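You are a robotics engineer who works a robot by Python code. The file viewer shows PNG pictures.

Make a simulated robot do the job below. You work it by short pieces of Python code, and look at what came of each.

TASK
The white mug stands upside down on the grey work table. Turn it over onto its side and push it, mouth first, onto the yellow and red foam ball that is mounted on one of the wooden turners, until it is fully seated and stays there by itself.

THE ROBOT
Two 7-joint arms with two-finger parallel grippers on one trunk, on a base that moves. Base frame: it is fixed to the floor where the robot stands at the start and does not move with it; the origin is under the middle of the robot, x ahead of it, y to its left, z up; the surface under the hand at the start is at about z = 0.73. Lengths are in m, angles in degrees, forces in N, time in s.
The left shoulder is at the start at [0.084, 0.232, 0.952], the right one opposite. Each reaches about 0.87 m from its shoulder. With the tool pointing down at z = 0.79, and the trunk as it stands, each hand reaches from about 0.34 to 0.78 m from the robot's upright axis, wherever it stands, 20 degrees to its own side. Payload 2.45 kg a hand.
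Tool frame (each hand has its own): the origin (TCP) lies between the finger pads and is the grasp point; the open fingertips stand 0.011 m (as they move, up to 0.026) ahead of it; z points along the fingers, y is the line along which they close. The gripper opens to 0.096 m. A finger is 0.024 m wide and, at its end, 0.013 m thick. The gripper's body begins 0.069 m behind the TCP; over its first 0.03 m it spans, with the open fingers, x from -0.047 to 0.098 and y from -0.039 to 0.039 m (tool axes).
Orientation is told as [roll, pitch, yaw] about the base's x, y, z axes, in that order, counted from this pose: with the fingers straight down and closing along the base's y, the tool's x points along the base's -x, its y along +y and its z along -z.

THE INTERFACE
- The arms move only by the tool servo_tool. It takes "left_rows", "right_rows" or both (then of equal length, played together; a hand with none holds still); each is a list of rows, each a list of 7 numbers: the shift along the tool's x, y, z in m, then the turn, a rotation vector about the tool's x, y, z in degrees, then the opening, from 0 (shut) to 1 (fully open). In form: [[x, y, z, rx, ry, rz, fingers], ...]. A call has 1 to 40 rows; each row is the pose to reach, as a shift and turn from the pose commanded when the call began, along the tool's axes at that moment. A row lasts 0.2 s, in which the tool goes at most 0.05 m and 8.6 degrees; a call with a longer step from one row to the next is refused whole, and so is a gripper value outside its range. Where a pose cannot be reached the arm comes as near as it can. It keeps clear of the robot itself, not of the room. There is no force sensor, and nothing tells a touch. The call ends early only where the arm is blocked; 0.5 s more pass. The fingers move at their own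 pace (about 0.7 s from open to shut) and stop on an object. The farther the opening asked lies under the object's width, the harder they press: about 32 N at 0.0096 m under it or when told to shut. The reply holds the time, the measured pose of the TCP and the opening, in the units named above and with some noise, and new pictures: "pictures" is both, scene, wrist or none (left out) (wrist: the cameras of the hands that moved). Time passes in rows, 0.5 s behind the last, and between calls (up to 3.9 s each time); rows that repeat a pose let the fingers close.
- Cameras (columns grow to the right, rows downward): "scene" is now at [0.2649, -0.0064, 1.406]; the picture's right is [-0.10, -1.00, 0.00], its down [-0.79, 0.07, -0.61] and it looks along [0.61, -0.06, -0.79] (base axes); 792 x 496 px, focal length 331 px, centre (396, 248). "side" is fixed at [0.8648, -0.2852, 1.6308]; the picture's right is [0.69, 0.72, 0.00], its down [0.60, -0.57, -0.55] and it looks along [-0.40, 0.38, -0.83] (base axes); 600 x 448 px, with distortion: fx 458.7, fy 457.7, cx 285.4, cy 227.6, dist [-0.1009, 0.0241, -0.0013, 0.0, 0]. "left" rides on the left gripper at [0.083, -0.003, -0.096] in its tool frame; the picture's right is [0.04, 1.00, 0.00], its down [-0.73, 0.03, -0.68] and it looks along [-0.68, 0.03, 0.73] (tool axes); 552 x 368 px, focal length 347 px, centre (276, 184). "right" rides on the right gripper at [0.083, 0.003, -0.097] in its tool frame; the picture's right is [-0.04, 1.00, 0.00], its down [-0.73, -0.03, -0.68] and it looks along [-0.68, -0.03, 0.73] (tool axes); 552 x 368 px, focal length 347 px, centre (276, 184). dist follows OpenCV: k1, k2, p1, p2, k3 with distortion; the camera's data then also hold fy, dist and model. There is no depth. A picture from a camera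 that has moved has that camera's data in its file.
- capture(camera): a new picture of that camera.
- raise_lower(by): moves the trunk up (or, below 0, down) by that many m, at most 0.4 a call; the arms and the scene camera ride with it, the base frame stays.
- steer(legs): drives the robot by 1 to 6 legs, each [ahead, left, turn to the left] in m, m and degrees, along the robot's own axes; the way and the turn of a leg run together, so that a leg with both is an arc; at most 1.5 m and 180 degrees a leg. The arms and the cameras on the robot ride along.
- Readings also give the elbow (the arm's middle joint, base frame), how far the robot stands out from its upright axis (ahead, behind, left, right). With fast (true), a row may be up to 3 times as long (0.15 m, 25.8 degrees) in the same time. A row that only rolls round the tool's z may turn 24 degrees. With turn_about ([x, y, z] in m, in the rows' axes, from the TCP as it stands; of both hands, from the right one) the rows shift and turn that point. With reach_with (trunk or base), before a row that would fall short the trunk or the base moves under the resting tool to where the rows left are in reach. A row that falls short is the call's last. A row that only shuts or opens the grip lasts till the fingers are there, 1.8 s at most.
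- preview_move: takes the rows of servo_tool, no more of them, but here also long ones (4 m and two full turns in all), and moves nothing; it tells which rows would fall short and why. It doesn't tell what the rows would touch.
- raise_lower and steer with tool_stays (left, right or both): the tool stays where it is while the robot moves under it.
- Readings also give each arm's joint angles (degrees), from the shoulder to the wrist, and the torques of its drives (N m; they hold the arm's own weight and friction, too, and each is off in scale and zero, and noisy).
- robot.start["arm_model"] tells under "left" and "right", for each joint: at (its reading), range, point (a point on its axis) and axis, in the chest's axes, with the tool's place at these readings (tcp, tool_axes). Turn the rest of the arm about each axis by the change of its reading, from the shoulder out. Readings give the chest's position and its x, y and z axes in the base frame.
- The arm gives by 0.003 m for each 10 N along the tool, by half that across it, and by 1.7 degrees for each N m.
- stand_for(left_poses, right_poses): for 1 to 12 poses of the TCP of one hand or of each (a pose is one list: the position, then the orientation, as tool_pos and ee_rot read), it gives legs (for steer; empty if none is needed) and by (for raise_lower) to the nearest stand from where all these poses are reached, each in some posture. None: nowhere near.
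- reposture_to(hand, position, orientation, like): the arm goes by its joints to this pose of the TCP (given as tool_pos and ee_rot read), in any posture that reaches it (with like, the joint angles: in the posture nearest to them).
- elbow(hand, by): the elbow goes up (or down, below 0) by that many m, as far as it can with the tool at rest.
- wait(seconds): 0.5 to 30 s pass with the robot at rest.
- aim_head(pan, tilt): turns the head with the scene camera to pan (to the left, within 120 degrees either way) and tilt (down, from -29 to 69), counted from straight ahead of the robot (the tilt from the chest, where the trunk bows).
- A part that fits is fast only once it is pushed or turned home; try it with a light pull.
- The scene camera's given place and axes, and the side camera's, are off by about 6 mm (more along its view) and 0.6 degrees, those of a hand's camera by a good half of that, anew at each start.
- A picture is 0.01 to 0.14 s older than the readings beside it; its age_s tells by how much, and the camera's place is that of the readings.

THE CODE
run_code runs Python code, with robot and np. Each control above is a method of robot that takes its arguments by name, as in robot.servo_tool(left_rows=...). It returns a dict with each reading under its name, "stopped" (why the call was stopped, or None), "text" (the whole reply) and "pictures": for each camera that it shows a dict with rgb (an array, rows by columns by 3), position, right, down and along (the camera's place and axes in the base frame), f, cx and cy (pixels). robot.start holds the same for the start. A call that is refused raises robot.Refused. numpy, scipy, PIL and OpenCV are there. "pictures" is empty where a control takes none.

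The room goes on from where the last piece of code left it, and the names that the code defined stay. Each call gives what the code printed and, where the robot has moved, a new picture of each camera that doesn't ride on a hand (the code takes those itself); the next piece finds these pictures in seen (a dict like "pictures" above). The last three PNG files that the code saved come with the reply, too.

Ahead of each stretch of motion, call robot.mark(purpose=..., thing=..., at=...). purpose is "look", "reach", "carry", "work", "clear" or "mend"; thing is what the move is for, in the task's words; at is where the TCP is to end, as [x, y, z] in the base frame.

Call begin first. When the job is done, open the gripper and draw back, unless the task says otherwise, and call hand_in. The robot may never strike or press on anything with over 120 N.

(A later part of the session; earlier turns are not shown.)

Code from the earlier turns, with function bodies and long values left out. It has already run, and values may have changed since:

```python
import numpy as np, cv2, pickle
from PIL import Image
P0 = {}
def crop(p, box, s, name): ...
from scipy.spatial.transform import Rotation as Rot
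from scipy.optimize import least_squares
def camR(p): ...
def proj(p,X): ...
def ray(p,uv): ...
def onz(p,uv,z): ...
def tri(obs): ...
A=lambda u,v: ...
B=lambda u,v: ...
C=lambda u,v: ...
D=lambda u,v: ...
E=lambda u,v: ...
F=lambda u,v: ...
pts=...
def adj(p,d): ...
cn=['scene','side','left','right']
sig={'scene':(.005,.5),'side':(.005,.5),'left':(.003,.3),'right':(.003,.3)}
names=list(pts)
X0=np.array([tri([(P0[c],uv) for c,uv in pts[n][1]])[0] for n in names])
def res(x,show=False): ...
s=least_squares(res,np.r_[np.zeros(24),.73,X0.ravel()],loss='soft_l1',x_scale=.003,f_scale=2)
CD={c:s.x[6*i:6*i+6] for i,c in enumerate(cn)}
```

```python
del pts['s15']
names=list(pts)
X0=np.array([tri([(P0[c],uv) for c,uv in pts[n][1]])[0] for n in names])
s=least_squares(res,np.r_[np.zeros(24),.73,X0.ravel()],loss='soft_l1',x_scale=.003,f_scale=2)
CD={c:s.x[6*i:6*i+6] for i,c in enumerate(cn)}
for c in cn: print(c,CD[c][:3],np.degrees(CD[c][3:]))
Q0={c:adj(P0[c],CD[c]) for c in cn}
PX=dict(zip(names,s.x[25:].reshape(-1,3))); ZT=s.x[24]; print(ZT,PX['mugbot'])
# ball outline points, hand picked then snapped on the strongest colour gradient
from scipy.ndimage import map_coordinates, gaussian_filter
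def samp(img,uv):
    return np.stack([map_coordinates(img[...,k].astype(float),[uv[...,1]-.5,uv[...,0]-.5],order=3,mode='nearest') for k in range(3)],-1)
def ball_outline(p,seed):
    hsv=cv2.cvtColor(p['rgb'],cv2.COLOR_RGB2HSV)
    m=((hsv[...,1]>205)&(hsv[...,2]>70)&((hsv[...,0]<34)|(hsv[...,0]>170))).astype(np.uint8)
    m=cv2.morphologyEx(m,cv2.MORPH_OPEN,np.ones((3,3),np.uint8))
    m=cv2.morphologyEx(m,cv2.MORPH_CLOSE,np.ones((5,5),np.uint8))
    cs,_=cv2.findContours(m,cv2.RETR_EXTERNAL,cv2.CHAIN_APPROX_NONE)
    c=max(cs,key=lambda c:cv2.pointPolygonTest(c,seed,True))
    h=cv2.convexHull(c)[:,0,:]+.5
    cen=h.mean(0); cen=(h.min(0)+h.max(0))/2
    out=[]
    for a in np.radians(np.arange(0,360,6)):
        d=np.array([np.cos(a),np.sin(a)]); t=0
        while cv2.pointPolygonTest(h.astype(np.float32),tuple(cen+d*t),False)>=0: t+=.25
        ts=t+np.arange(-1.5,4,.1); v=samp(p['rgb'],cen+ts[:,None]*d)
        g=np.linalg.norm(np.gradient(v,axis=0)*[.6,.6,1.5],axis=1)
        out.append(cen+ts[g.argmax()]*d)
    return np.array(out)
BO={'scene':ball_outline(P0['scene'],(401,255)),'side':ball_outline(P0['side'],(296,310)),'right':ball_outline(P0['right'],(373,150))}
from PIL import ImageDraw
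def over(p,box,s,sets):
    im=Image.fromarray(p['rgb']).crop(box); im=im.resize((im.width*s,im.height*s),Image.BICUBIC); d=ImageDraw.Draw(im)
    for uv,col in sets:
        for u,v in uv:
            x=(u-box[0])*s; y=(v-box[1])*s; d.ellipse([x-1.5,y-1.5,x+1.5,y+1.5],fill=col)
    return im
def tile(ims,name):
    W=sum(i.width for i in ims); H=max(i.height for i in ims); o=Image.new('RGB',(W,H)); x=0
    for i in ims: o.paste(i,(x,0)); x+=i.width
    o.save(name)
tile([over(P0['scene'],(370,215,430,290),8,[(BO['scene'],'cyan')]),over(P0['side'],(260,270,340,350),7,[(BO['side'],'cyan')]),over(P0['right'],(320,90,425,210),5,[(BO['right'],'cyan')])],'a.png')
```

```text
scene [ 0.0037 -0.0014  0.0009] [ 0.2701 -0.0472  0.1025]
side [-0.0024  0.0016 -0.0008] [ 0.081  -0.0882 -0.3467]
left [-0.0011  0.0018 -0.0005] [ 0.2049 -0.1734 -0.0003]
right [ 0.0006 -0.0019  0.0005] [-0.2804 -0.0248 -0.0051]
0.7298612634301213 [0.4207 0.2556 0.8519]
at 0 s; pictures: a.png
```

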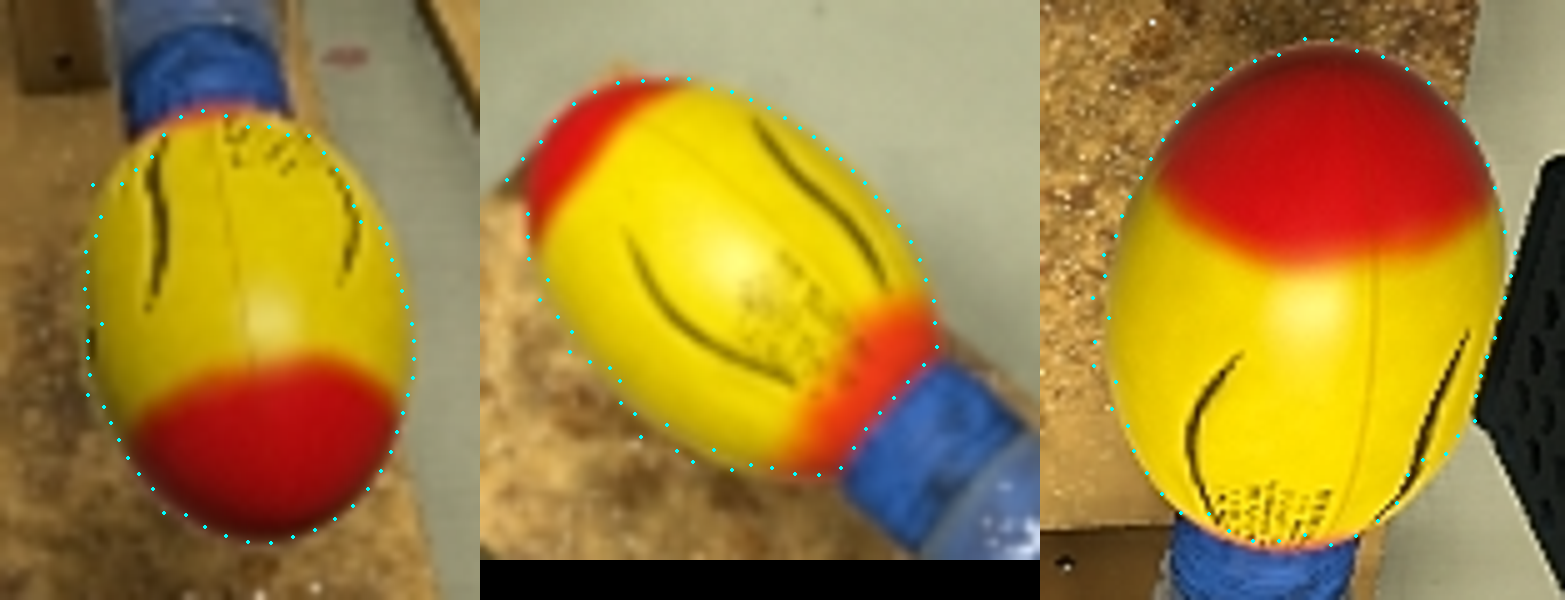

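```python
def basis(a):
    a=a/np.linalg.norm(a); u=np.cross(a,[0.1,0.9,0.2]); u/=np.linalg.norm(u); return a,u,np.cross(a,u)
def rev(c,a,ss,rr,n=72):
    a,u,v=basis(np.array(a,float)); t=np.linspace(0,2*np.pi,n,endpoint=False)
    return (c+ss[:,None,None]*a+rr[:,None,None]*(np.cos(t)[None,:,None]*u+np.sin(t)[None,:,None]*v)).reshape(-1,3)
from scipy.spatial import ConvexHull
def hull_d(uvm,uv):
    H=ConvexHull(uvm); return (uv@H.equations[:,:2].T+H.equations[:,2]).max(1)
def dirv(yaw,el): return np.array([np.cos(yaw)*np.cos(el),np.sin(yaw)*np.cos(el),np.sin(el)])
def ballm(x):
    t=np.linspace(-1,1,61); t=np.sin(t*np.pi/2)
    return rev(x[:3],dirv(x[3],x[4]),t*x[5],x[6]*(1-np.abs(t)**x[7])**(1/2))
sel={c:np.ones(60,bool) for c in BO}
ang=np.arange(0,360,6)
sel['scene']&=~((ang>230)&(ang<300)); sel['side']&=~((ang>10)&(ang<75)); sel['right']&=~((ang>60)&(ang<125))
def rb(x): return np.concatenate([hull_d(proj(Q0[c],ballm(x)),BO[c][sel[c]]) for c in BO])
sb=least_squares(rb,[.65,-.05,.89,.05,0,.055,.034,2],loss='soft_l1',f_scale=.4,x_scale=[.001]*3+[.02,.02,.001,.001,.1],diff_step=None)
print(sb.x,np.degrees(sb.x[3:5]),np.std(sb.fun))
# shaft end on the post
print('shaft at post',tri([(Q0['side'],(240+752/5,260+668/5)),(Q0['scene'],(350+236/6,140+272/6))]))
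print('post normal yaw',np.degrees(np.arctan2(*( (PX['scrTR']-PX['scrTL'])[[0,1]]*[1,-1] ))))
for uv in [(150+881/4,180+668/4),(150+1139/4,180+620/4),(150+820/4,180+101/4)]: print(onz(Q0['scene'],uv,.7445))
print('right edge',onz(Q0['right'],[(100+813/4,19/4),(100+848/4,929/4),(100+1296/4,2/4),(100+1135/4,905/4)],.7445))
print('cup',onz(Q0['scene'],(150+818/4,180+870/4),.76), tri([(Q0['scene'],(150+818/4,180+870/4)),(Q0['side'],(200+241/4,130+432/4))]))
print('table edge',onz(Q0['scene'],[(400,486),(630,442),(720,423)],ZT))
# mug outline
mo={'scene':np.array([(128,540),(140,480),(165,420),(205,362),(260,312),(330,276),(400,262),(470,268),(520,288),(600,335),(650,368),(705,440),(722,510),(718,580),(690,660),(640,725),(570,775),(500,798),(430,803),(350,790),(280,760),(210,712),(160,655),(135,600)])/8+[180,345],
'side':np.array([(410,170),(340,178),(285,208),(248,255),(222,315),(205,400),(198,480),(203,560),(216,630),(245,680),(300,720),(360,738),(470,722),(520,690),(555,640),(583,550),(597,450),(598,370),(588,300),(560,240),(510,195),(460,175)])/10+[280,135]}
sk=np.array([0,.004,.010,.018,.030,.045,.06,.08,.10,.122])
def mugm(x):
    H=x[2]-ZT; ss=sk/sk[-1]*H
    from scipy.interpolate import PchipInterpolator
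    s2=np.linspace(0,H,50); return rev(x[:3],[0,0,-1],s2,PchipInterpolator(ss,x[3:])(s2))
def rm(x):
    r=[hull_d(proj(Q0[c],mugm(x)),mo[c]) for c in mo]
    sl=np.diff(x[3:])/np.diff(sk)
    return np.concatenate(r+[(x[:3]-PX['mugbot'])/.001,np.diff(sl)*[.3,.3,.5,1,2,3,3,3]])
sm=least_squares(rm,np.r_[PX['mugbot'],.027,.033,.037,.04,.042,.044,.044,.043,.041,.038],x_scale=.001)
print(sm.x[:3],np.c_[sk,sm.x[3:]],np.std(sm.fun))
def hullpts(uv):
    h=uv[ConvexHull(uv).vertices]; return h
tile([over(P0['scene'],(185,355,290,455),7,[(hullpts(proj(Q0['scene'],mugm(sm.x))),'red'),(mo['scene'],'cyan')]),over(P0['side'],(285,140,355,225),8,[(hullpts(proj(Q0['side'],mugm(sm.x))),'red'),(mo['side'],'cyan')])],'a.png')
print('handle root',tri([(Q0['scene'],(180+548/8,345+305/8)),(Q0['side'],(280+42.8,135+49))]))
print('handle far',tri([(Q0['scene'],(180+735/8,345+205/8)),(Q0['side'],(280+43.6,135+68))]))
```

```text
[ 0.6464 -0.0496  0.8982  0.0207 -0.0503  0.058   0.0394  2.0748] [ 1.1843 -2.8837] 1.052772941594516
shaft at post (array([ 0.8531, -0.044 ,  0.8931]), [array([-0.7,  0.4]), array([-0.5, -0.2])])
post normal yaw 4.218297661419853
[[0.5309 0.0232 0.7445]]
[[ 0.5441 -0.1133  0.7445]]
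[[0.947  0.0474 0.7445]]
right edge [[ 0.5448 -0.1133  0.7445]
 [ 0.9645 -0.0904  0.7445]
 [ 0.5456  0.0272  0.7445]
 [ 0.9507  0.0492  0.7445]]
cup [[0.4322 0.0556 0.76  ]] (array([0.4313, 0.0555, 0.7645]), [array([-0.2, -0.1]), array([-0.1,  0.1])])
table edge [[ 0.2944 -0.0145  0.7299]
 [ 0.3194 -0.4279  0.7299]
 [ 0.333  -0.6076  0.7299]]
[0.4214 0.2558 0.8519] [[0.     0.0334]
 [0.004  0.0368]
 [0.01   0.0401]
 [0.018  0.0425]
 [0.03   0.0444]
 [0.045  0.0461]
 [0.06   0.0467]
 [0.08   0.0472]
 [0.1    0.0458]
 [0.122  0.0405]] 0.21701997943175055
handle root (array([0.4545, 0.2267, 0.8294]), [array([-0.4, -0.1]), array([-0.3,  0.2])])
handle far (array([0.4811, 0.2008, 0.8058]), [array([-1.7, -0.5]), array([-1.1,  0.8])])
at 0 s; pictures: a.png
```

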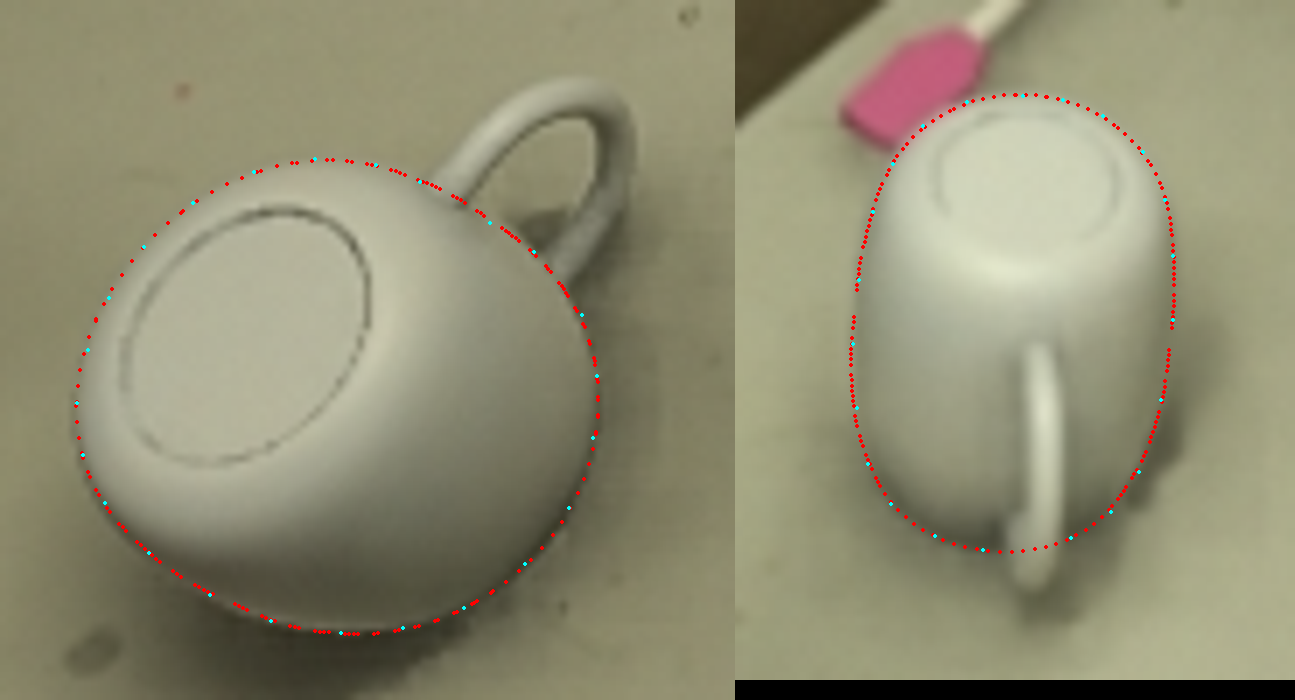

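```python
for c in BO: print(c,np.round(hull_d(proj(Q0[c],ballm(sb.x)),BO[c]),1))
R0=np.diag([-1.,1,-1])
def R_of(rpy): return Rot.from_euler('xyz',rpy,degrees=True).as_matrix()@R0
def rpy_of(R): return Rot.from_matrix(R@R0.T).as_euler('xyz',degrees=True)
st=robot.start
Rl=R_of(st['left_ee_rot']); pl=np.array(st['left_tool_pos'])
def intool(p,pos,R):
    q=dict(p); q['position']=R.T@(p['position']-pos)
    for k in ['right','down','along']: q[k]=R.T@p[k]
    return q
TL=intool(Q0['left'],pl,Rl); TLn=intool(P0['left'],pl,Rl)
print(TL['position'],TLn['position'])
def ony(p,uv,y):
    d=ray(p,uv); t=(y-p['position'][1])/d[:,1]; return p['position']+d*t[:,None]
crop(P0['left'],(0,110,200,368),5,'a.png'); crop(P0['left'],(352,110,552,368),5,'b.png')
crop(P0['side'],(340,0,440,110),8,'c.png')
```

```text
scene [ 0.5  0.5  0.6  0.7  0.3  0.2  0.3  0.5  0.6  0.6  0.7  0.6  0.5  0.3  0.5  0.3 -0.  -0.3 -0.6  0.7 -0.7 -0.7 -0.7 -0.9 -1.1 -1.   0.4 -0.6 -0.8 -1.  -3.
 -1.3 -1.  -1.1 -0.5 -1.2 -1.   1.6 -1.4 -1.8 -2.  -0.7  0.4  0.3 -0.6 -1.8 -1.2 -1.2 -0.1 -0.5 -1.  -1.4 -2.  -2.3 -0.5 -0.5 -0.5 -0.3 -0.3 -0. ]
side [ 0.3  0.6  0.3  0.4 -1.3 -2.8 -3.8 -4.1 -3.8 -2.2 -0.   0.4  0.3 -0.3 -0.1  1.3 -0.4  2.4  2.1 -0.2  3.2  1.2  1.3 -0.9 -1.1  0.4  1.8 -0.1  0.4  1.6 -0.7
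  0.8  0.3 -0.2  3.   1.3 -0.2 -0.3 -0.6 -0.8 -0.7 -1.1 -0.9 -0.6 -1.2 -0.8 -0.8 -0.7 -0.6 -0.7 -0.5 -0.5 -0.3 -0.4 -0.2 -0.2 -0.   0.1  0.5  0.6]
right [ 1.2  0.8  0.5  0.1 -0.   0.5  2.5  1.1  1.2 -1.7 -1.9  0.7  1.5  2.   2.1 -1.1 -0.3  0.1 -0.4 -2.   0.9  0.5  0.2 -0.1 -1.2  0.6 -1.6  2.3  1.6 -1.3  1.9
  0.1  0.9 -0.4 -0.5 -0.7 -1.1 -1.1 -1.  -0.9 -1.  -1.   0.4 -0.5 -0.9  1.2  1.  -0.4 -0.  -0.1  0.3 -0.1  0.4  0.5  0.8  0.7  0.9  1.1  2.9  2. ]
[ 0.0851 -0.0016 -0.0953] [ 0.084  -0.0034 -0.0958]
at 0 s; pictures: a.png, b.png, c.png
```

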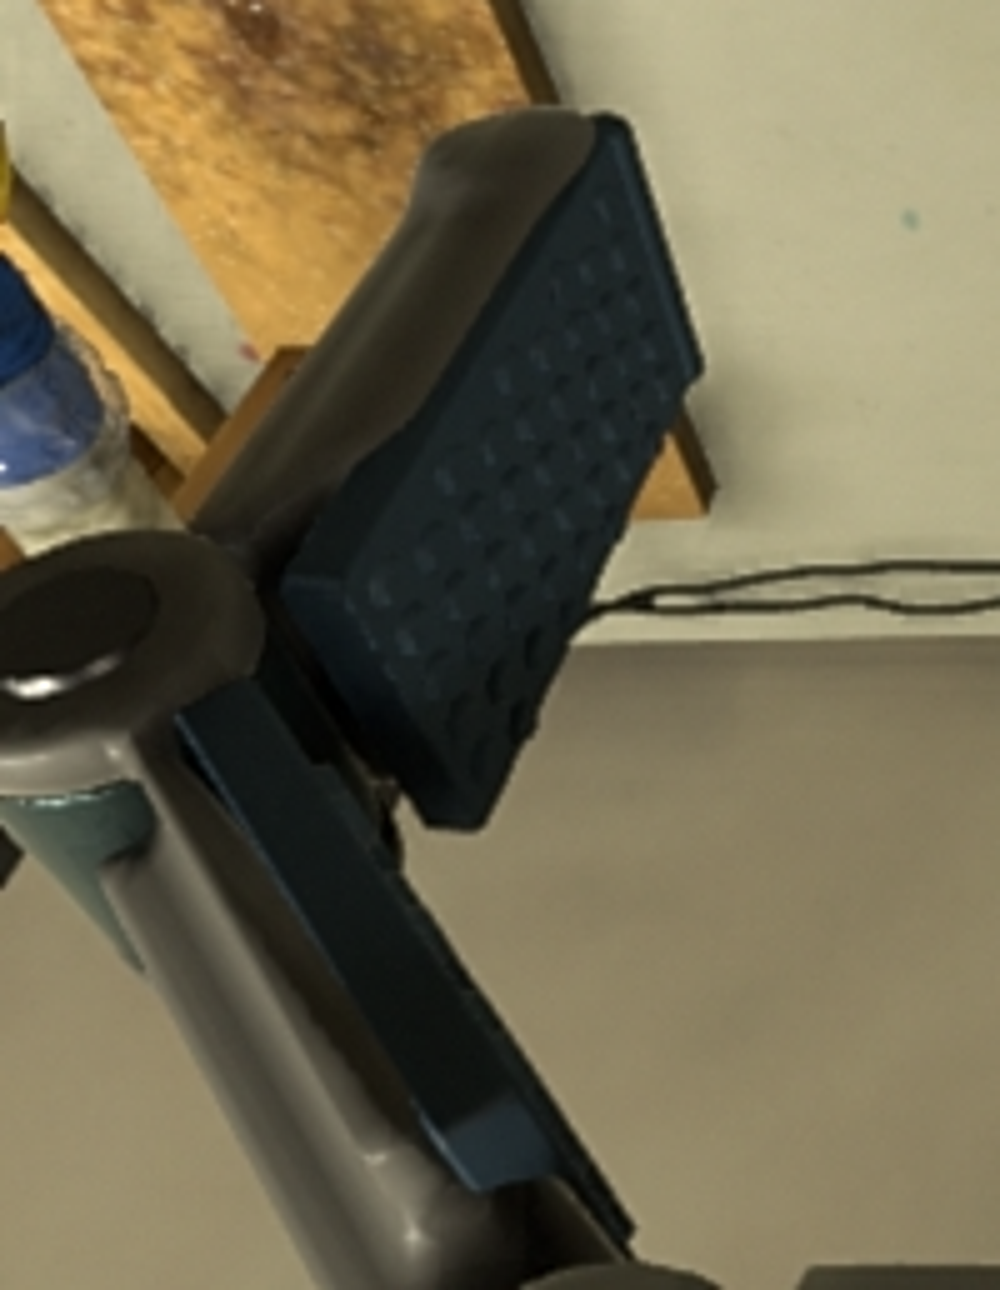

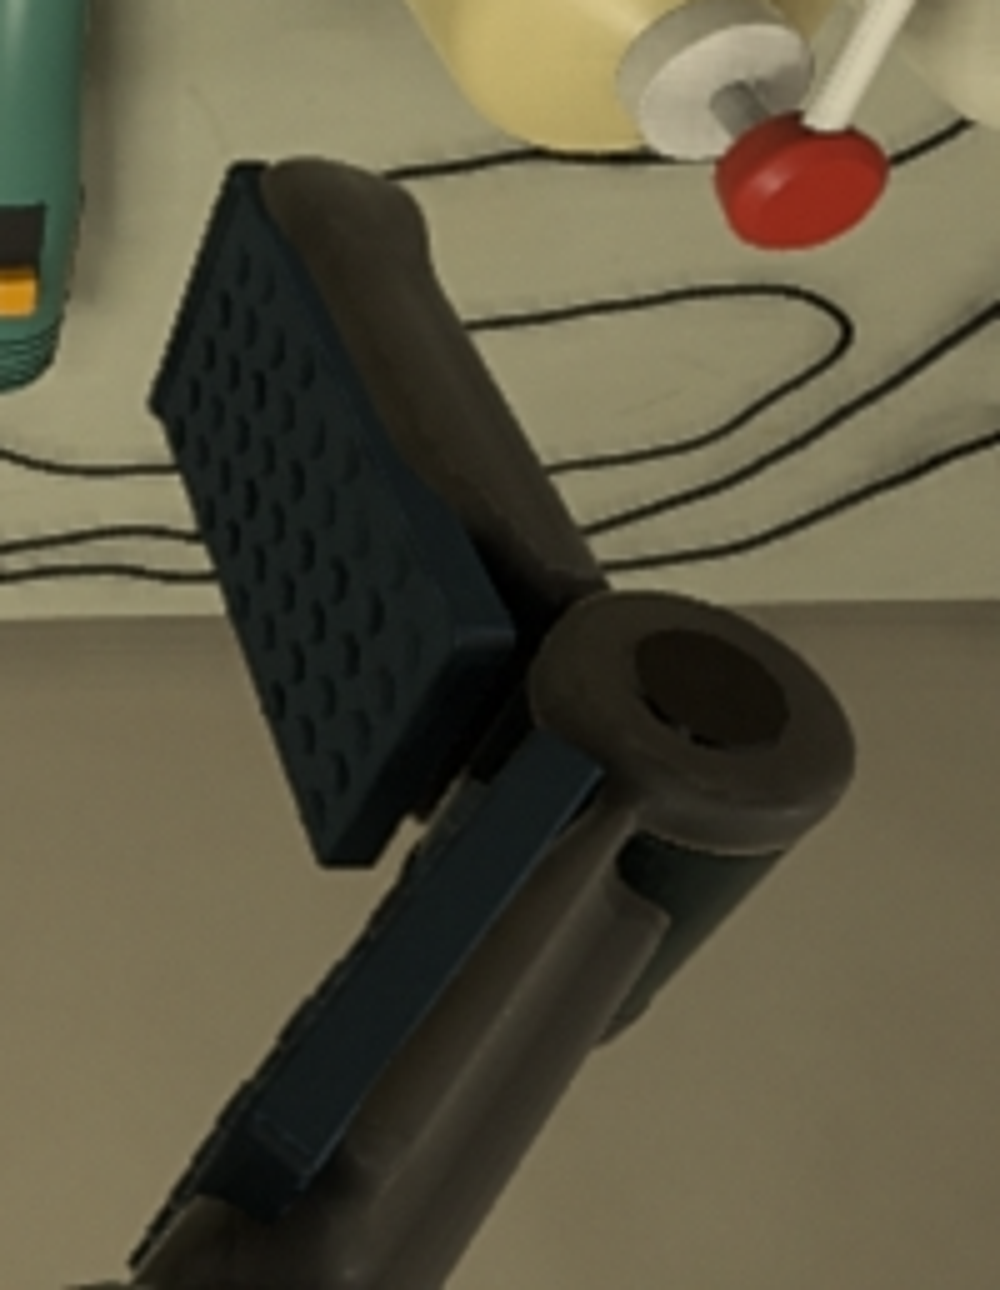

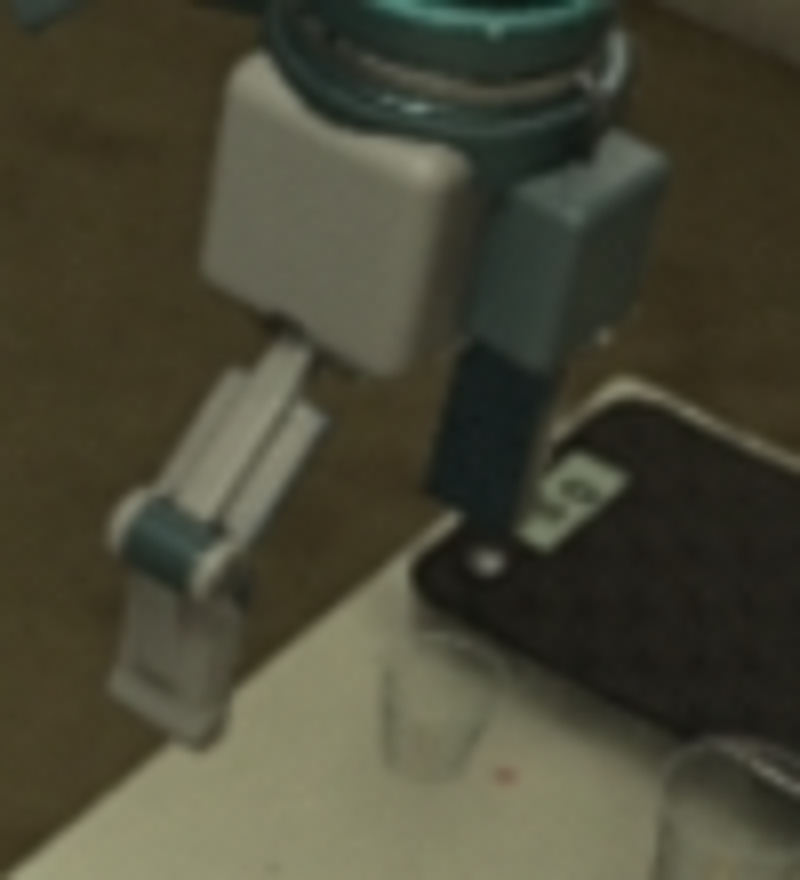

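```python
La=np.array([(628,122),(703,372),(340,580),(483,828)])/5+[0,110]
Lb=np.array([(233,168),(150,405),(452,632),(320,865)])/5+[352,110]
for T in (TL,TLn):
    print(ony(T,La,-.048)); print(ony(T,Lb,.048))
def onx(p,uv,x):
    d=ray(p,uv); t=(x-p['position'][0])/d[:,0]; return p['position']+d*t[:,None]
print('links',onx(TL,np.array([(258,678),(515,1098)])/5+[0,110],.012),onx(TL,np.array([(537,730),(260,1110)])/5+[352,110],.012))
# average several frames to beat the grain
def avg(c,n=6):
    ps=[robot.capture(camera=c)['pictures'][c] for i in range(n)]
    q=dict(ps[-1]); q['rgb']=np.mean([p['rgb'] for p in ps],0).round().astype(np.uint8)
    q['position']=np.mean([p['position'] for p in ps],0)
    for k in ['right','down','along']: q[k]=np.mean([p[k] for p in ps],0)
    return q
A0={c:avg(c) for c in cn}
for c in cn: print(c,A0[c]['position']-P0[c]['position'],A0[c]['along']-P0[c]['along'])
bm=ballm(sb.x)
tile([over(A0['scene'],(365,170,430,290),9,[(hullpts(proj(Q0['scene'],bm)),'cyan')]),over(A0['right'],(320,90,425,280),6,[(hullpts(proj(Q0['right'],bm)),'cyan')])],'a.png')
tile([over(A0['side'],(260,270,410,410),8,[(hullpts(proj(Q0['side'],bm)),'cyan')])],'b.png')
```

```text
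[[ 0.0182 -0.048  -0.0018]
 [-0.0037 -0.048  -0.0022]
 [ 0.0206 -0.048  -0.0425]
 [-0.0007 -0.048  -0.0424]]
[[ 0.0081  0.048   0.0119]
 [-0.0173  0.048   0.0121]
 [ 0.0097  0.048  -0.034 ]
 [-0.0142  0.048  -0.0343]]
[[ 0.0204 -0.048  -0.0066]
 [-0.0004 -0.048  -0.0069]
 [ 0.0224 -0.048  -0.0453]
 [ 0.0021 -0.048  -0.0451]]
[[ 0.0039  0.048   0.0165]
 [-0.0226  0.048   0.0169]
 [ 0.0058  0.048  -0.0316]
 [-0.0192  0.048  -0.0319]]
links [[ 0.012  -0.0554 -0.0419]
 [ 0.012  -0.0351 -0.063 ]] [[ 0.012   0.0487 -0.0422]
 [ 0.012   0.0287 -0.0624]]
scene [-0.  0.  0.] [0. 0. 0.]
side [-0. -0.  0.] [0. 0. 0.]
left [0. 0. 0.] [ 0. -0. -0.]
right [0. 0. 0.] [ 0. -0.  0.]
at 0 s; pictures: a.png, b.png
```

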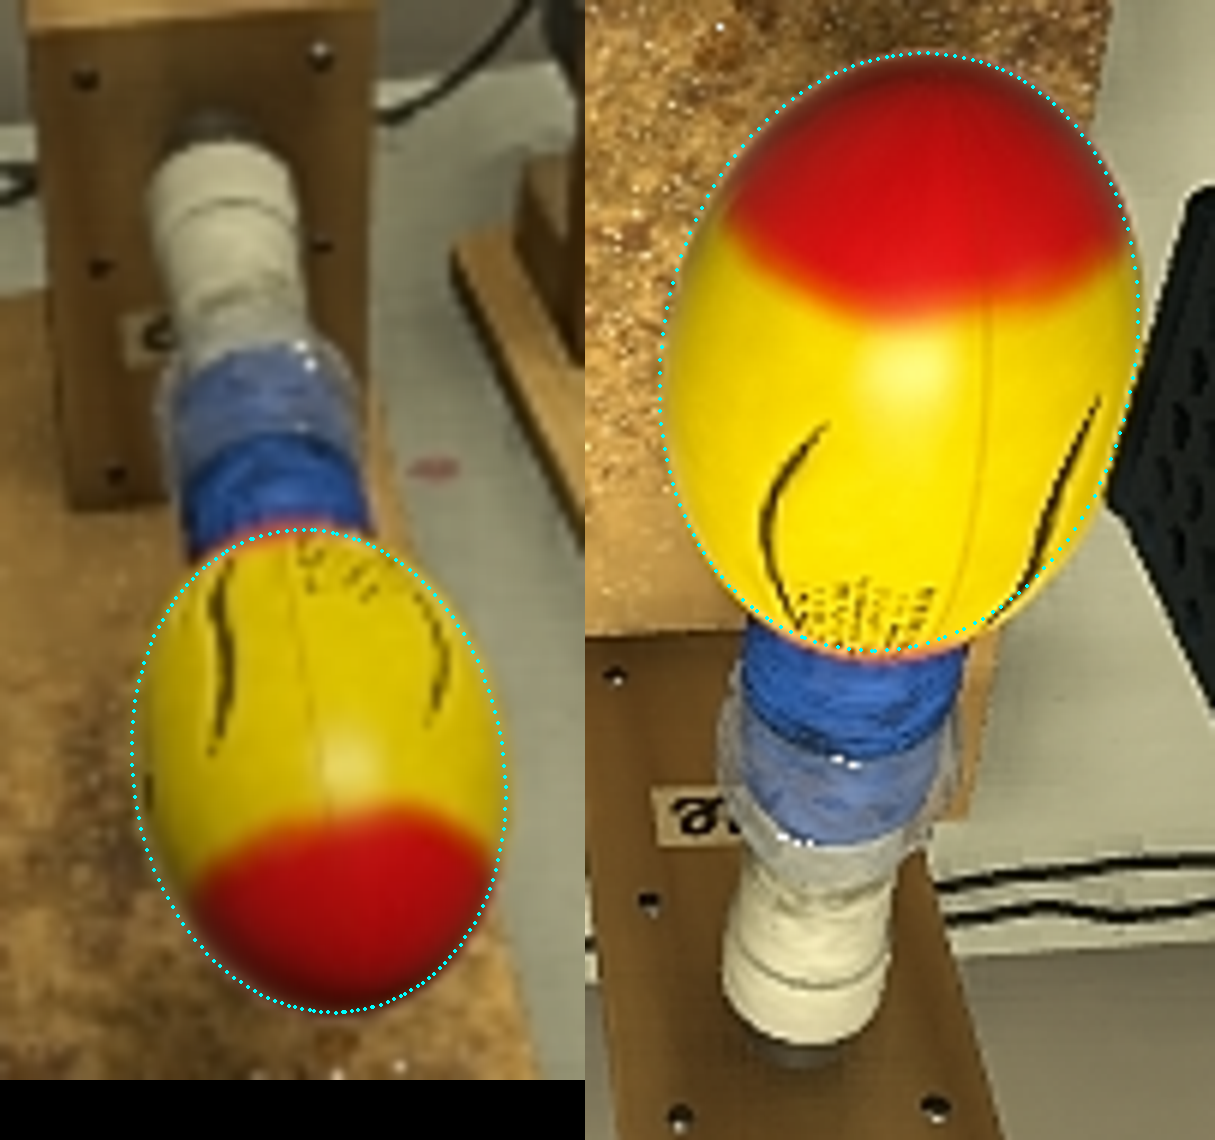

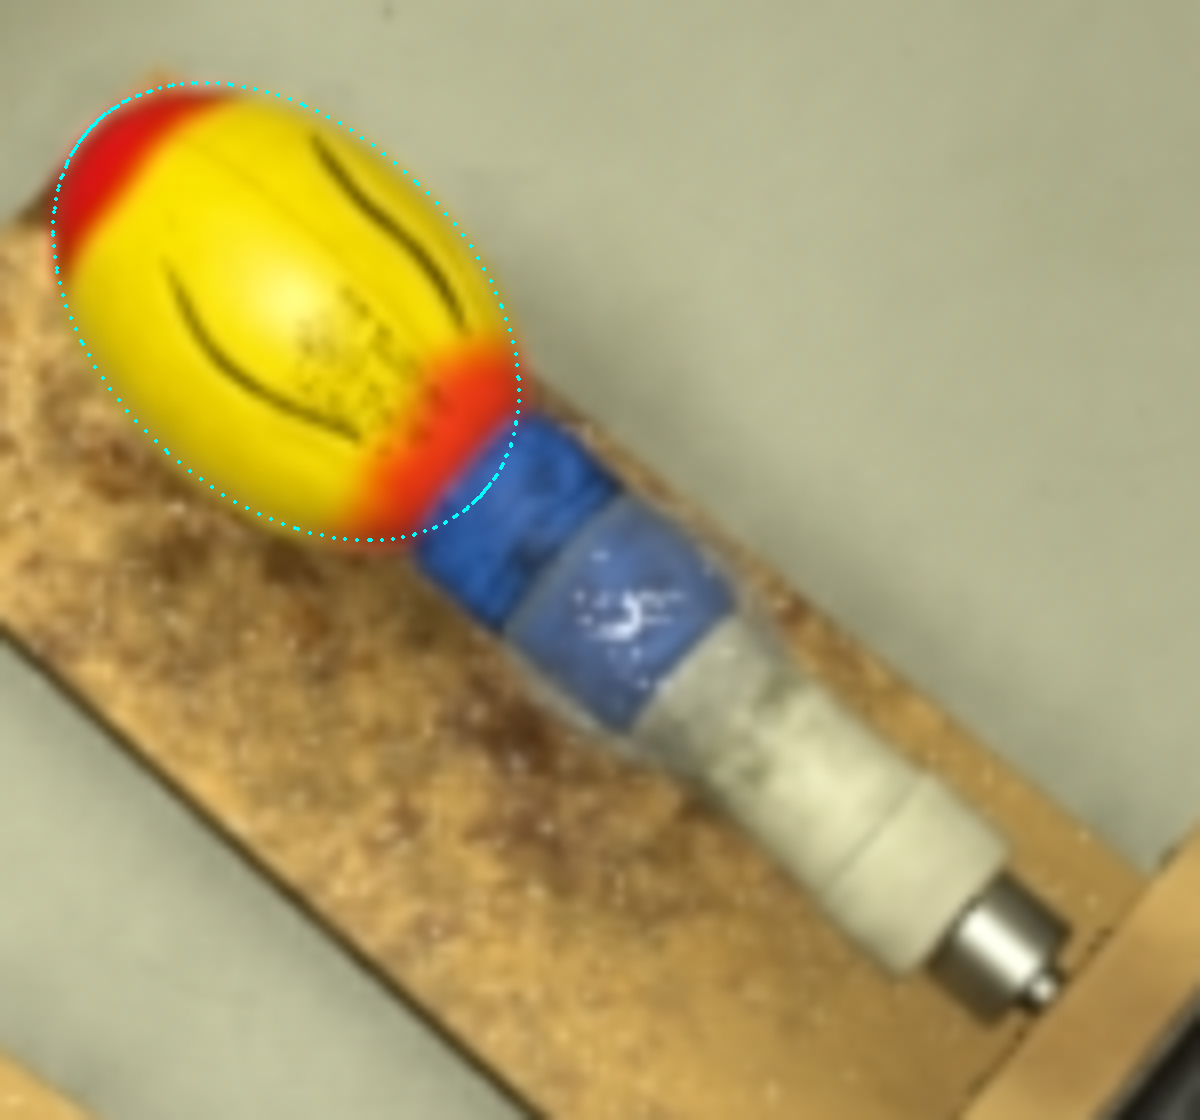

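```python
AM=robot.start['arm_model']['left']
def fk(q,chest=None,full=False):
    cp,cR=chest if chest else (np.array(st['chest position']),np.array(st['chest axes']).T)
    R=np.eye(3); t=np.zeros(3); ptsj=[]; axs=[]
    for i in range(7):
        p=np.array(AM['point'][i]); a=np.array(AM['axis'][i]); a=a/np.linalg.norm(a)
        ptsj.append(cp+cR@(R@p+t)); axs.append(cR@R@a)
        Ri=Rot.from_rotvec(a*np.radians(q[i]-AM['at'][i])).as_matrix()
        t=R@(p-Ri@p)+t; R=R@Ri
    P=cp+cR@(R@np.array(AM['tcp'])+t); Rt=cR@R@np.array(AM['tool_axes']).T
    return (P,Rt,np.array(ptsj),np.array(axs)) if full else (P,Rt)
print(fk(AM['at'],full=True))
rng=np.array(AM['range'])
def ik(P,R,q0,chest=None,w=0.0005):
    def f(q):
        p,r=fk(q,chest); return np.r_[(p-P)*100,Rot.from_matrix(r@R.T).as_rotvec()*20,(q-q0)*w]
    s=least_squares(f,np.clip(q0,rng[:,0]+1.01,rng[:,1]-1.01),bounds=(rng[:,0]+1,rng[:,1]-1))
    return s.x,np.linalg.norm(s.fun[:6])
def Rpush(roll,yaw=2.5,el=0):
    # tool z along the shaft; roll 0: camera below
    return Rot.from_euler('z',yaw,degrees=True).as_matrix()@Rot.from_euler('y',-90-el,degrees=True).as_matrix()@R0@Rot.from_euler('z',roll,degrees=True).as_matrix()
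def rows_to(pos,R,poses):
    return [list(R.T@(np.array(p)-pos))+list(np.degrees(Rot.from_matrix(R.T@r).as_rotvec()))+[g] for p,r,g in poses]
for yaw in (0,-20,-42):
  for roll in (0,90,-90):
    Rg=R_of([0,0,yaw])
    ps=[([.4214,.2558,.90],Rg,1),([.4214,.2558,.81],Rg,1),([.4214,.2558,.90],Rg,1),([.48,-.057,.898],Rpush(roll),1),([.63,-.05,.898],Rpush(roll),1)]
    r=robot.preview_move(left_rows=rows_to(pl,Rl,ps))
    print(yaw,roll,Rpush(roll)[:,0].round(1),r['text'][:600])
```

```text
(array([0.4967, 0.2991, 1.1278]), array([[-1.    , -0.    ,  0.0046],
       [ 0.    ,  1.    , -0.0001],
       [-0.0046,  0.0001, -1.    ]]), array([[0.0842, 0.1614, 0.9524],
       [0.0841, 0.2324, 0.9525],
       [0.1276, 0.2982, 1.0188],
       [0.2493, 0.4301, 1.1813],
       [0.3326, 0.4049, 1.2416],
       [0.4957, 0.2992, 1.3344],
       [0.4959, 0.2992, 1.2794]]), array([[ 0.    , -1.    , -0.0001],
       [-0.8363,  0.0001,  0.5483],
       [-0.4223, -0.6379, -0.644 ],
       [ 0.6164,  0.3188, -0.72  ],
       [-0.7572,  0.491 , -0.4309],
       [ 0.543 ,  0.8397,  0.0026],
       [-0.0046,  0.0001,  1.    ]]))
0 0 [-0. -0. -1.] every row is in reach
0 90 [-0.  1. -0.] every row is in reach
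0 -90 [ 0. -1. -0.] left hand would fall short: row 4, 5 (row 4: joint 4 at its end (1 is at the shoulder); short by 0.176 m and 68.0 degrees; another posture of the arm reaches the last pose; with reach_with the robot looks for a place from which the rows are in reach)
-20 0 [-0. -0. -1.] every row is in reach
-20 90 [-0.  1. -0.] every row is in reach
-20 -90 [ 0. -1. -0.] left hand would fall short: row 4, 5 (row 4: joint 4 at its end (1 is at the shoulder); short by 0.172 m and 73.0 degrees; another posture of the arm reaches the last pose; with reach_with the robot looks for a place from which the rows are in reach)
-42 0 [-0. -0. -1.] every row is in reach
-42 90 [-0.  1. -0.] every row is in reach
-42 -90 [ 0. -1. -0.] left hand would fall short: row 4, 5 (row 4: joint 4 at its end (1 is at the shoulder); short by 0.164 m and 78.0 degrees; another posture of the arm reaches the last pose; with reach_with the robot looks for a place from which the rows are in reach)
at 0 s; pictures: scene, side
```

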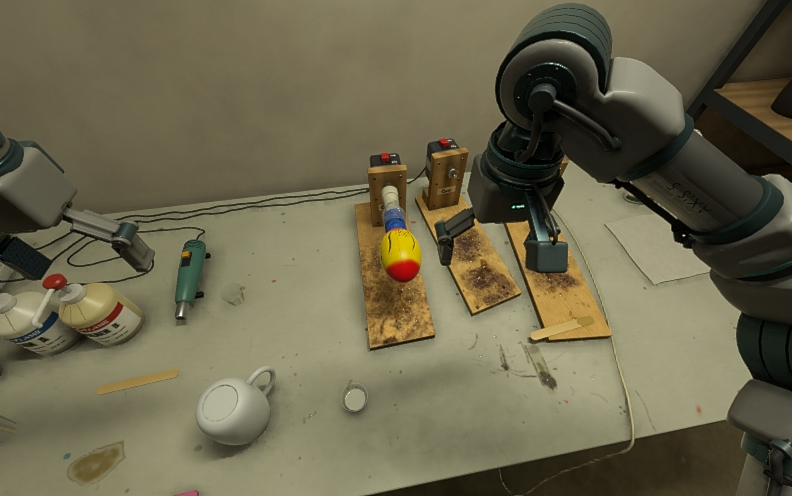

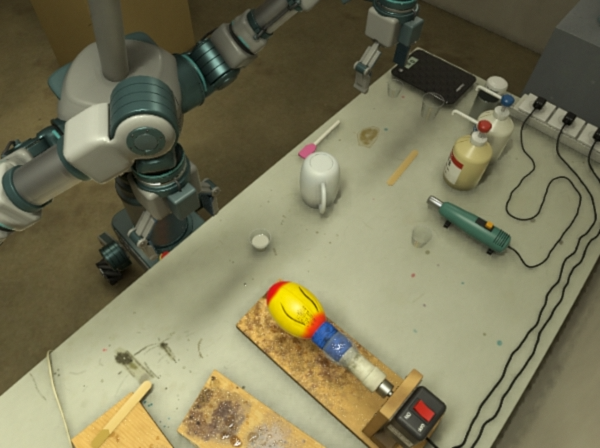

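```python
from scipy.spatial.transform import Slerp
def interp(p0,R0_,p1,R1,n):
    sl=Slerp([0,1],Rot.from_matrix([R0_,R1]))
    return [(np.array(p0)+(np.array(p1)-p0)*t,sl(t).as_matrix()) for t in np.linspace(0,1,n+1)[1:]]
for yaw,roll in ((0,0),(0,90),(0,60),(0,120)):
    Rg=R_of([0,0,yaw]); q=np.array(AM['at']); p,R=pl,Rl
    print('roll',roll)
    for P1,R1 in [([.4214,.2558,.90],Rg),([.4214,.2558,.81],Rg),([.4214,.2558,.90],Rg),([.48,-.057,.898],Rpush(roll)),([.55,-.054,.898],Rpush(roll)),([.63,-.05,.898],Rpush(roll))]:
        for a,b in interp(np.array(p),R,P1,R1,12): q,e=ik(a,b,q)
        p,R=P1,R1
        print(np.round(q),round(e,2),'elbow',fk(q,full=True)[2][3],'wrist',fk(q,full=True)[2][5])
# hand camera calibration on the pads (mirror symmetry) together with the table spots
def rescal(d):
    T=adj(TLn,d)
    a=ony(T,La,-.048); b=ony(T,Lb,.048)
    r=list(((a-b)[:,[0,2]]).ravel()/.0005)
    r+=list((a[[0,2],0]+a[[1,3],0]+b[[0,2],0]+b[[1,3],0])/4/.0007)
    r+=list(d[:3]/.003)+list(np.degrees(d[3:])/.35)
    return np.array(r)
sc=least_squares(rescal,np.zeros(6),x_scale=.001); print(sc.x[:3],np.degrees(sc.x[3:]))
T=adj(TLn,sc.x); print(ony(T,La,-.048),ony(T,Lb,.048))
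print('from spots', Rl.T@CD['left'][:3], np.degrees(Rl.T@CD['left'][3:]))
```

```text
roll 0
[ 159.   58. -121.  122.  -62.   88. -123.] 0.0 elbow [0.2273 0.508  1.1018] wrist [0.4214 0.2559 1.1066]
[ 150.   59. -127.  128.  -73.   78. -119.] 0.0 elbow [0.2432 0.5136 1.0723] wrist [0.4214 0.2559 1.0166]
[ 159.   58. -121.  122.  -62.   88. -123.] 0.0 elbow [0.2273 0.508  1.1017] wrist [0.4214 0.2559 1.1066]
[ 149.  -16. -123.  125. -134.  107.  -31.] 0.0 elbow [0.3392 0.1143 1.1518] wrist [ 0.2736 -0.066   0.8979]
[ 148.  -13. -130.  117. -141.   97.  -35.] 0.0 elbow [0.3502 0.1337 1.148 ] wrist [ 0.3436 -0.063   0.8979]
[ 145.  -11. -135.  105. -146.   86.  -39.] 0.0 elbow [0.3651 0.1474 1.1329] wrist [ 0.4236 -0.059   0.8979]
roll 90
[ 159.   58. -121.  122.  -62.   88. -123.] 0.0 elbow [0.2273 0.508  1.1018] wrist [0.4214 0.2559 1.1066]
[ 150.   59. -127.  128.  -73.   78. -119.] 0.0 elbow [0.2432 0.5136 1.0723] wrist [0.4214 0.2559 1.0166]
[ 159.   58. -121.  122.  -62.   88. -123.] 0.0 elbow [0.2273 0.508  1.1017] wrist [0.4214 0.2559 1.1066]
[ 159.  -22. -126.  125. -127.   98. -113.] 0.0 elbow [0.2947 0.0811 1.1795] wrist [ 0.2736 -0.066   0.898 ]
[ 156.  -20. -134.  117. -134.   89. -116.] 0.0 elbow [0.3125 0.0963 1.1718] wrist [ 0.3436 -0.063   0.898 ]
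[ 151.  -18. -142.  105. -140.   80. -120.] 0.0 elbow [0.3356 0.1093 1.1534] wrist [ 0.4236 -0.059   0.8981]
roll 60
[ 159.   58. -121.  122.  -62.   88. -123.] 0.0 elbow [0.2273 0.508  1.1018] wrist [0.4214 0.2559 1.1066]
[ 150.   59. -127.  128.  -73.   78. -119.] 0.0 elbow [0.2432 0.5136 1.0723] wrist [0.4214 0.2559 1.0166]
[ 159.   58. -121.  122.  -62.   88. -123.] 0.0 elbow [0.2273 0.508  1.1017] wrist [0.4214 0.2559 1.1066]
[ 159.  -22. -126.  125. -127.   98.  -83.] 0.0 elbow [0.2947 0.0811 1.1794] wrist [ 0.2736 -0.066   0.898 ]
[ 156.  -20. -134.  117. -134.   89.  -86.] 0.0 elbow [0.3125 0.0963 1.1717] wrist [ 0.3436 -0.063   0.898 ]
[ 151.  -18. -142.  105. -140.   80.  -90.] 0.0 elbow [0.3356 0.1093 1.1534] wrist [ 0.4236 -0.059   0.898 ]
roll 120
[ 159.   58. -121.  122.  -62.   88. -123.] 0.0 elbow [0.2273 0.508  1.1018] wrist [0.4214 0.2559 1.1066]
[ 150.   59. -127.  128.  -73.   78. -119.] 0.0 elbow [0.2432 0.5136 1.0723] wrist [0.4214 0.2559 1.0166]
[ 159.   58. -121.  122.  -62.   88. -123.] 0.0 elbow [0.2273 0.508  1.1017] wrist [0.4214 0.2559 1.1066]
[ 159.  -22. -126.  125. -127.   98. -143.] 0.0 elbow [0.2946 0.0811 1.1795] wrist [ 0.2736 -0.066   0.8981]
[ 156.  -20. -134.  117. -134.   89. -146.] 0.0 elbow [0.3124 0.0963 1.1718] wrist [ 0.3436 -0.063   0.8981]
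[ 151.  -18. -142.  105. -140.   80. -150.] 0.0 elbow [0.3355 0.1093 1.1534] wrist [ 0.4236 -0.059   0.8981]
[-0.0022  0.0055 -0.    ] [-0.0253  0.1774 -0.0197]
[[ 0.0106 -0.048   0.0048]
 [-0.0129 -0.048   0.0045]
 [ 0.0127 -0.048  -0.0387]
 [-0.0102 -0.048  -0.0385]] [[ 0.0108  0.048   0.0045]
 [-0.0129  0.048   0.0049]
 [ 0.0123  0.048  -0.0384]
 [-0.0099  0.048  -0.0385]]
from spots [0.0011 0.0018 0.0005] [-0.2049 -0.1734 -0.0007]
at 0 s; pictures: none, as the robot has not moved
```

```python
CMD=[pl.copy(),Rl.copy()]
LOG=[]
def meas(r): return np.array(r['left_tool_pos']),R_of(r['left_ee_rot'])
def play(poses,pictures='wrist'):
    rows=rows_to(CMD[0],CMD[1],poses)
    r=robot.servo_tool(left_rows=[[float(v) for v in row] for row in rows],pictures=pictures)
    CMD[0]=np.array(poses[-1][0],float); CMD[1]=poses[-1][1].copy()
    p,R=meas(r); LOG.append(r)
    print('stopped',r['stopped'],'pos',p,'rpy',r['left_ee_rot'],'err mm',np.round((p-CMD[0])*1000,1),'deg',np.round(np.degrees(Rot.from_matrix(R@CMD[1].T).as_rotvec()),2),'grip',r['left_grip_width'])
    print(' q',r['left_joint angles'],'tau',r['left_joint torques'],'elbow',r['left_elbow'],'chest',r['chest position'])
    return r
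def ease(n):
    t=np.linspace(0,1,n+1)[1:]; return (1-np.cos(np.pi*t))/2
def line(P,R,g,n):
    sl=Slerp([0,1],Rot.from_matrix([CMD[1],R]))
    return [(CMD[0]+(np.array(P)-CMD[0])*t,sl(min(t,1)).as_matrix(),g) for t in ease(n)]
MUG=np.array([.4212,.2557,.852])
Rg=R_of([0,0,0])
tgt=np.array([MUG[0],MUG[1],.885])
robot.mark(purpose='reach',thing='white mug',at=[float(MUG[0]),float(MUG[1]),.81])
ps=[]
for t in ease(10):
    h=1-(1-t)**1.6
    ps.append((np.r_[pl[:2]+(tgt[:2]-pl[:2])*h,pl[2]+(tgt[2]-pl[2])*t],Rg,1))
r=play(ps)
P1={'left':avg('left',4)}
Image.fromarray(P1['left']['rgb']).resize((1656,1104),Image.BICUBIC).save('a.png')
```

```text
stopped None pos [0.4186 0.254  0.8873] rpy [0.0, 0.2, 0.0] err mm [-2.6 -1.7  2.3] deg [0.  0.2 0. ] grip 0.096
 q [151.2, 60.1, -112.1, 124.7, -64.5, 91.6, -119.2] tau [11.69, -4.51, 7.3, -3.26, -0.05, -0.27, 0.01] elbow [0.2366, 0.5185, 1.0739] chest [0.0706, 0.0014, 0.9551]
at 3 s; pictures: scene, side, a.png
```

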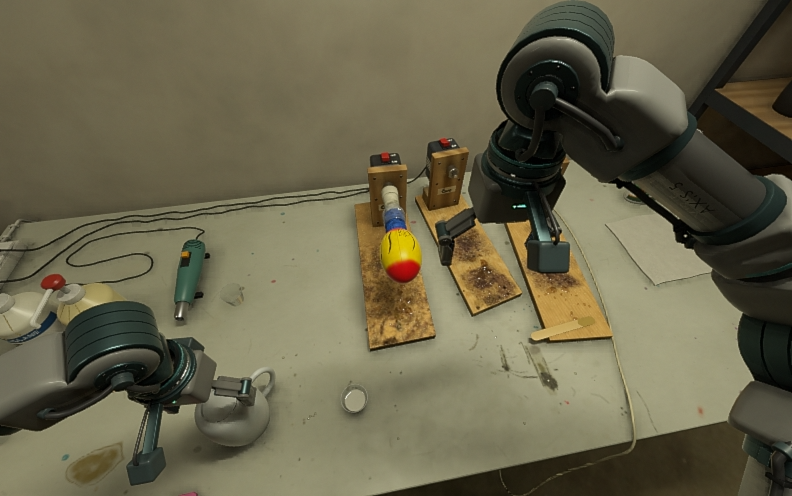

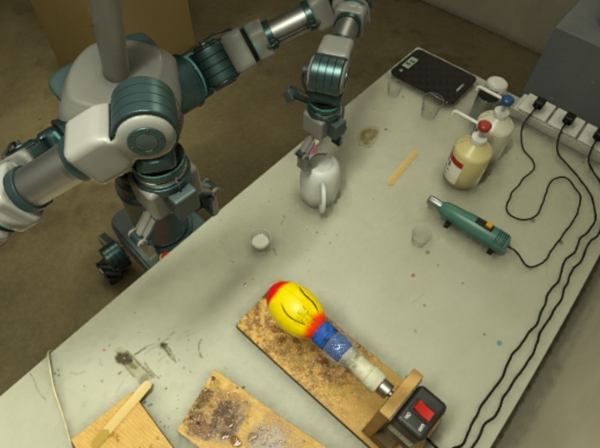

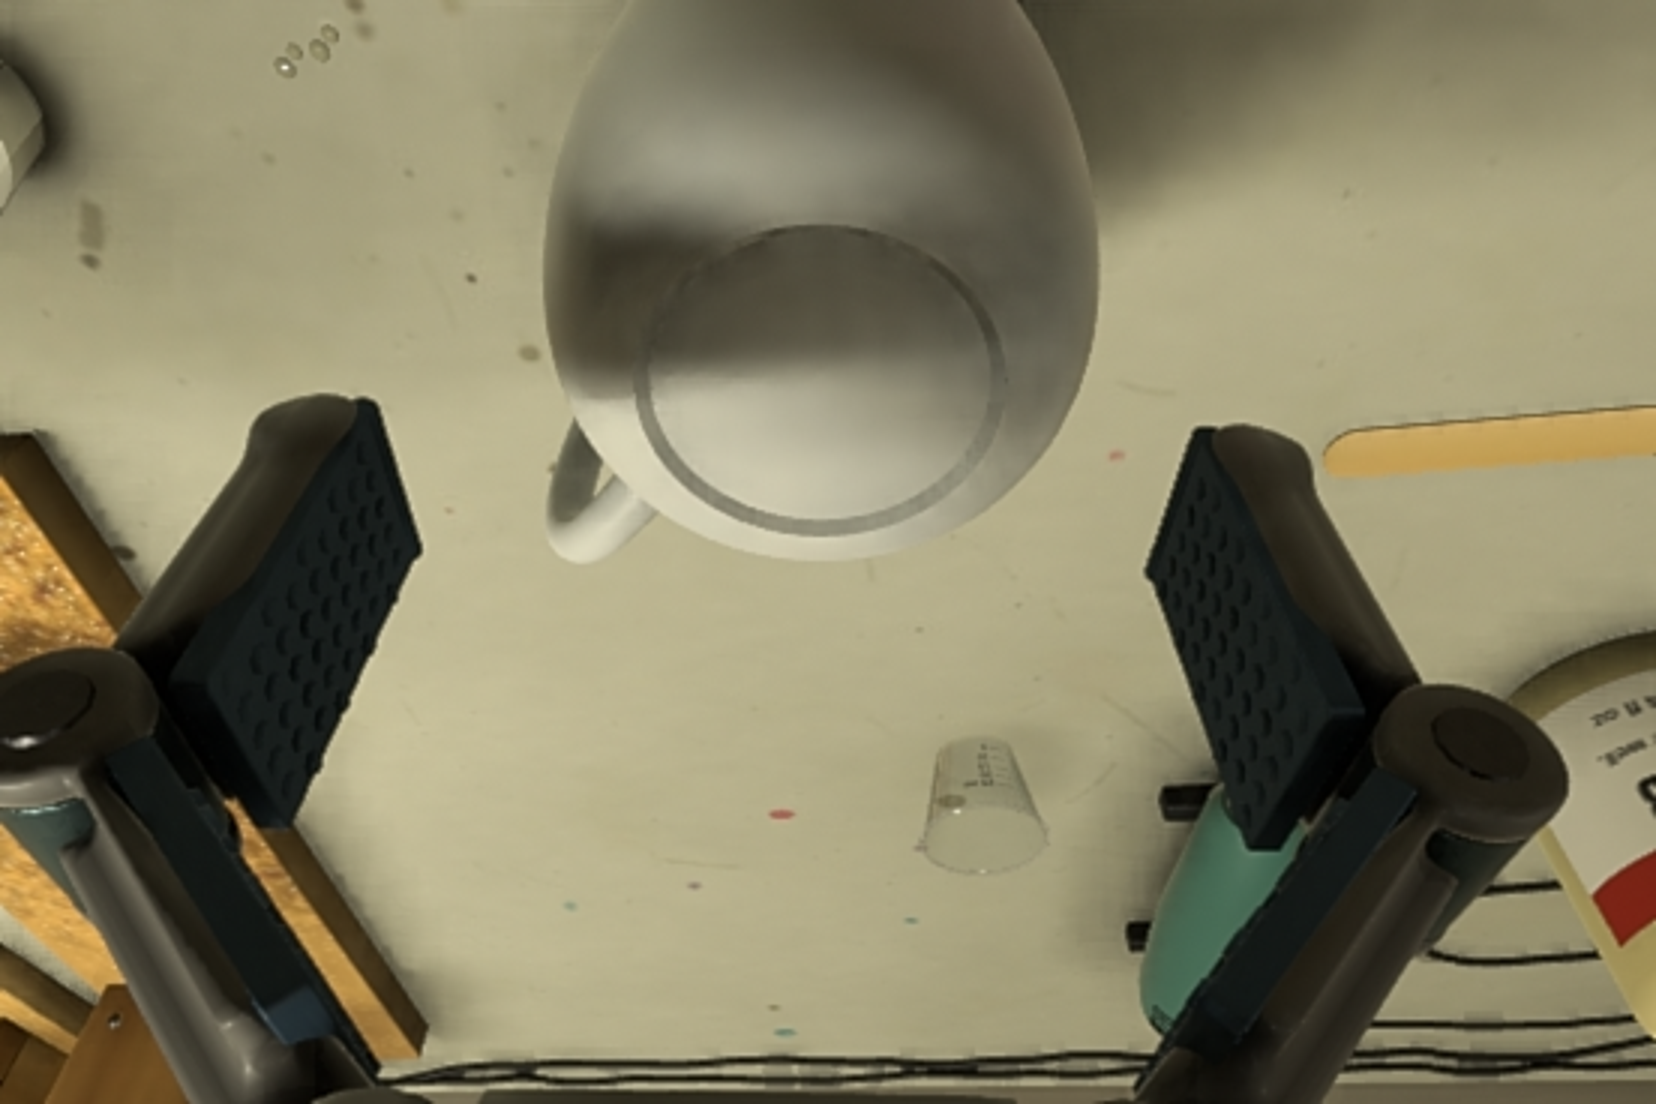

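```python
p1,R1=meas(LOG[-1])
T1n=intool(P1['left'],p1,R1); print(T1n['position'],TLn['position'],T1n['along'],TLn['along'])
def fromtool(T,pos,R):
    q=dict(T); q['position']=R@T['position']+pos
    for k in ['right','down','along']: q[k]=R@T[k]
    return q
Q1=fromtool(adj(T1n,sc.x),p1,R1)
for n in ['red','p1','t1','t2','br','tb','s8','s9','s10','s11','s16']: print(n,proj(Q1,PX[n])[0]*3)
print(proj(Q1,PX['mugbot'])[0]*3)
rr=robot.capture(camera='left'); print(rr['left_tool_pos'],rr['left_ee_rot'],rr['pictures']['left']['position'],P1['left']['position'])
tile([over(P1['left'],(170,0,380,200),6,[(hullpts(proj(Q1,mugm(sm.x))),'cyan')])],'a.png')
```

```text
[ 0.0819 -0.0028 -0.0973] [ 0.084  -0.0034 -0.0958] [-0.6814  0.0254  0.7315] [-0.6794  0.0232  0.7335]
red [772.9395 805.6203]
p1 [685.8457 878.8068]
t1 [561.3749 899.1962]
t2 [903.9783 914.0096]
br [ 766.9038 1003.0758]
tb [ 778.111  1029.0965]
s8 [1104.6717  439.3951]
s9 [518.0838 334.3246]
s10 [543.1059 451.5408]
s11 [631.1668 447.0128]
s16 [113.8881 538.5588]
[799.6705 347.2469]
Traceback (most recent call last):
  File "code13", line 11, in <module>
    rr=robot.capture(camera='left'); print(rr['left_tool_pos'],rr['left_ee_rot'],rr['pictures']['left']['position'],P1['left']['position'])
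                                           ~~^^^^^^^^^^^^^^^^^
KeyError: 'left_tool_pos'
at 3 s; pictures: none, as the robot has not moved
```

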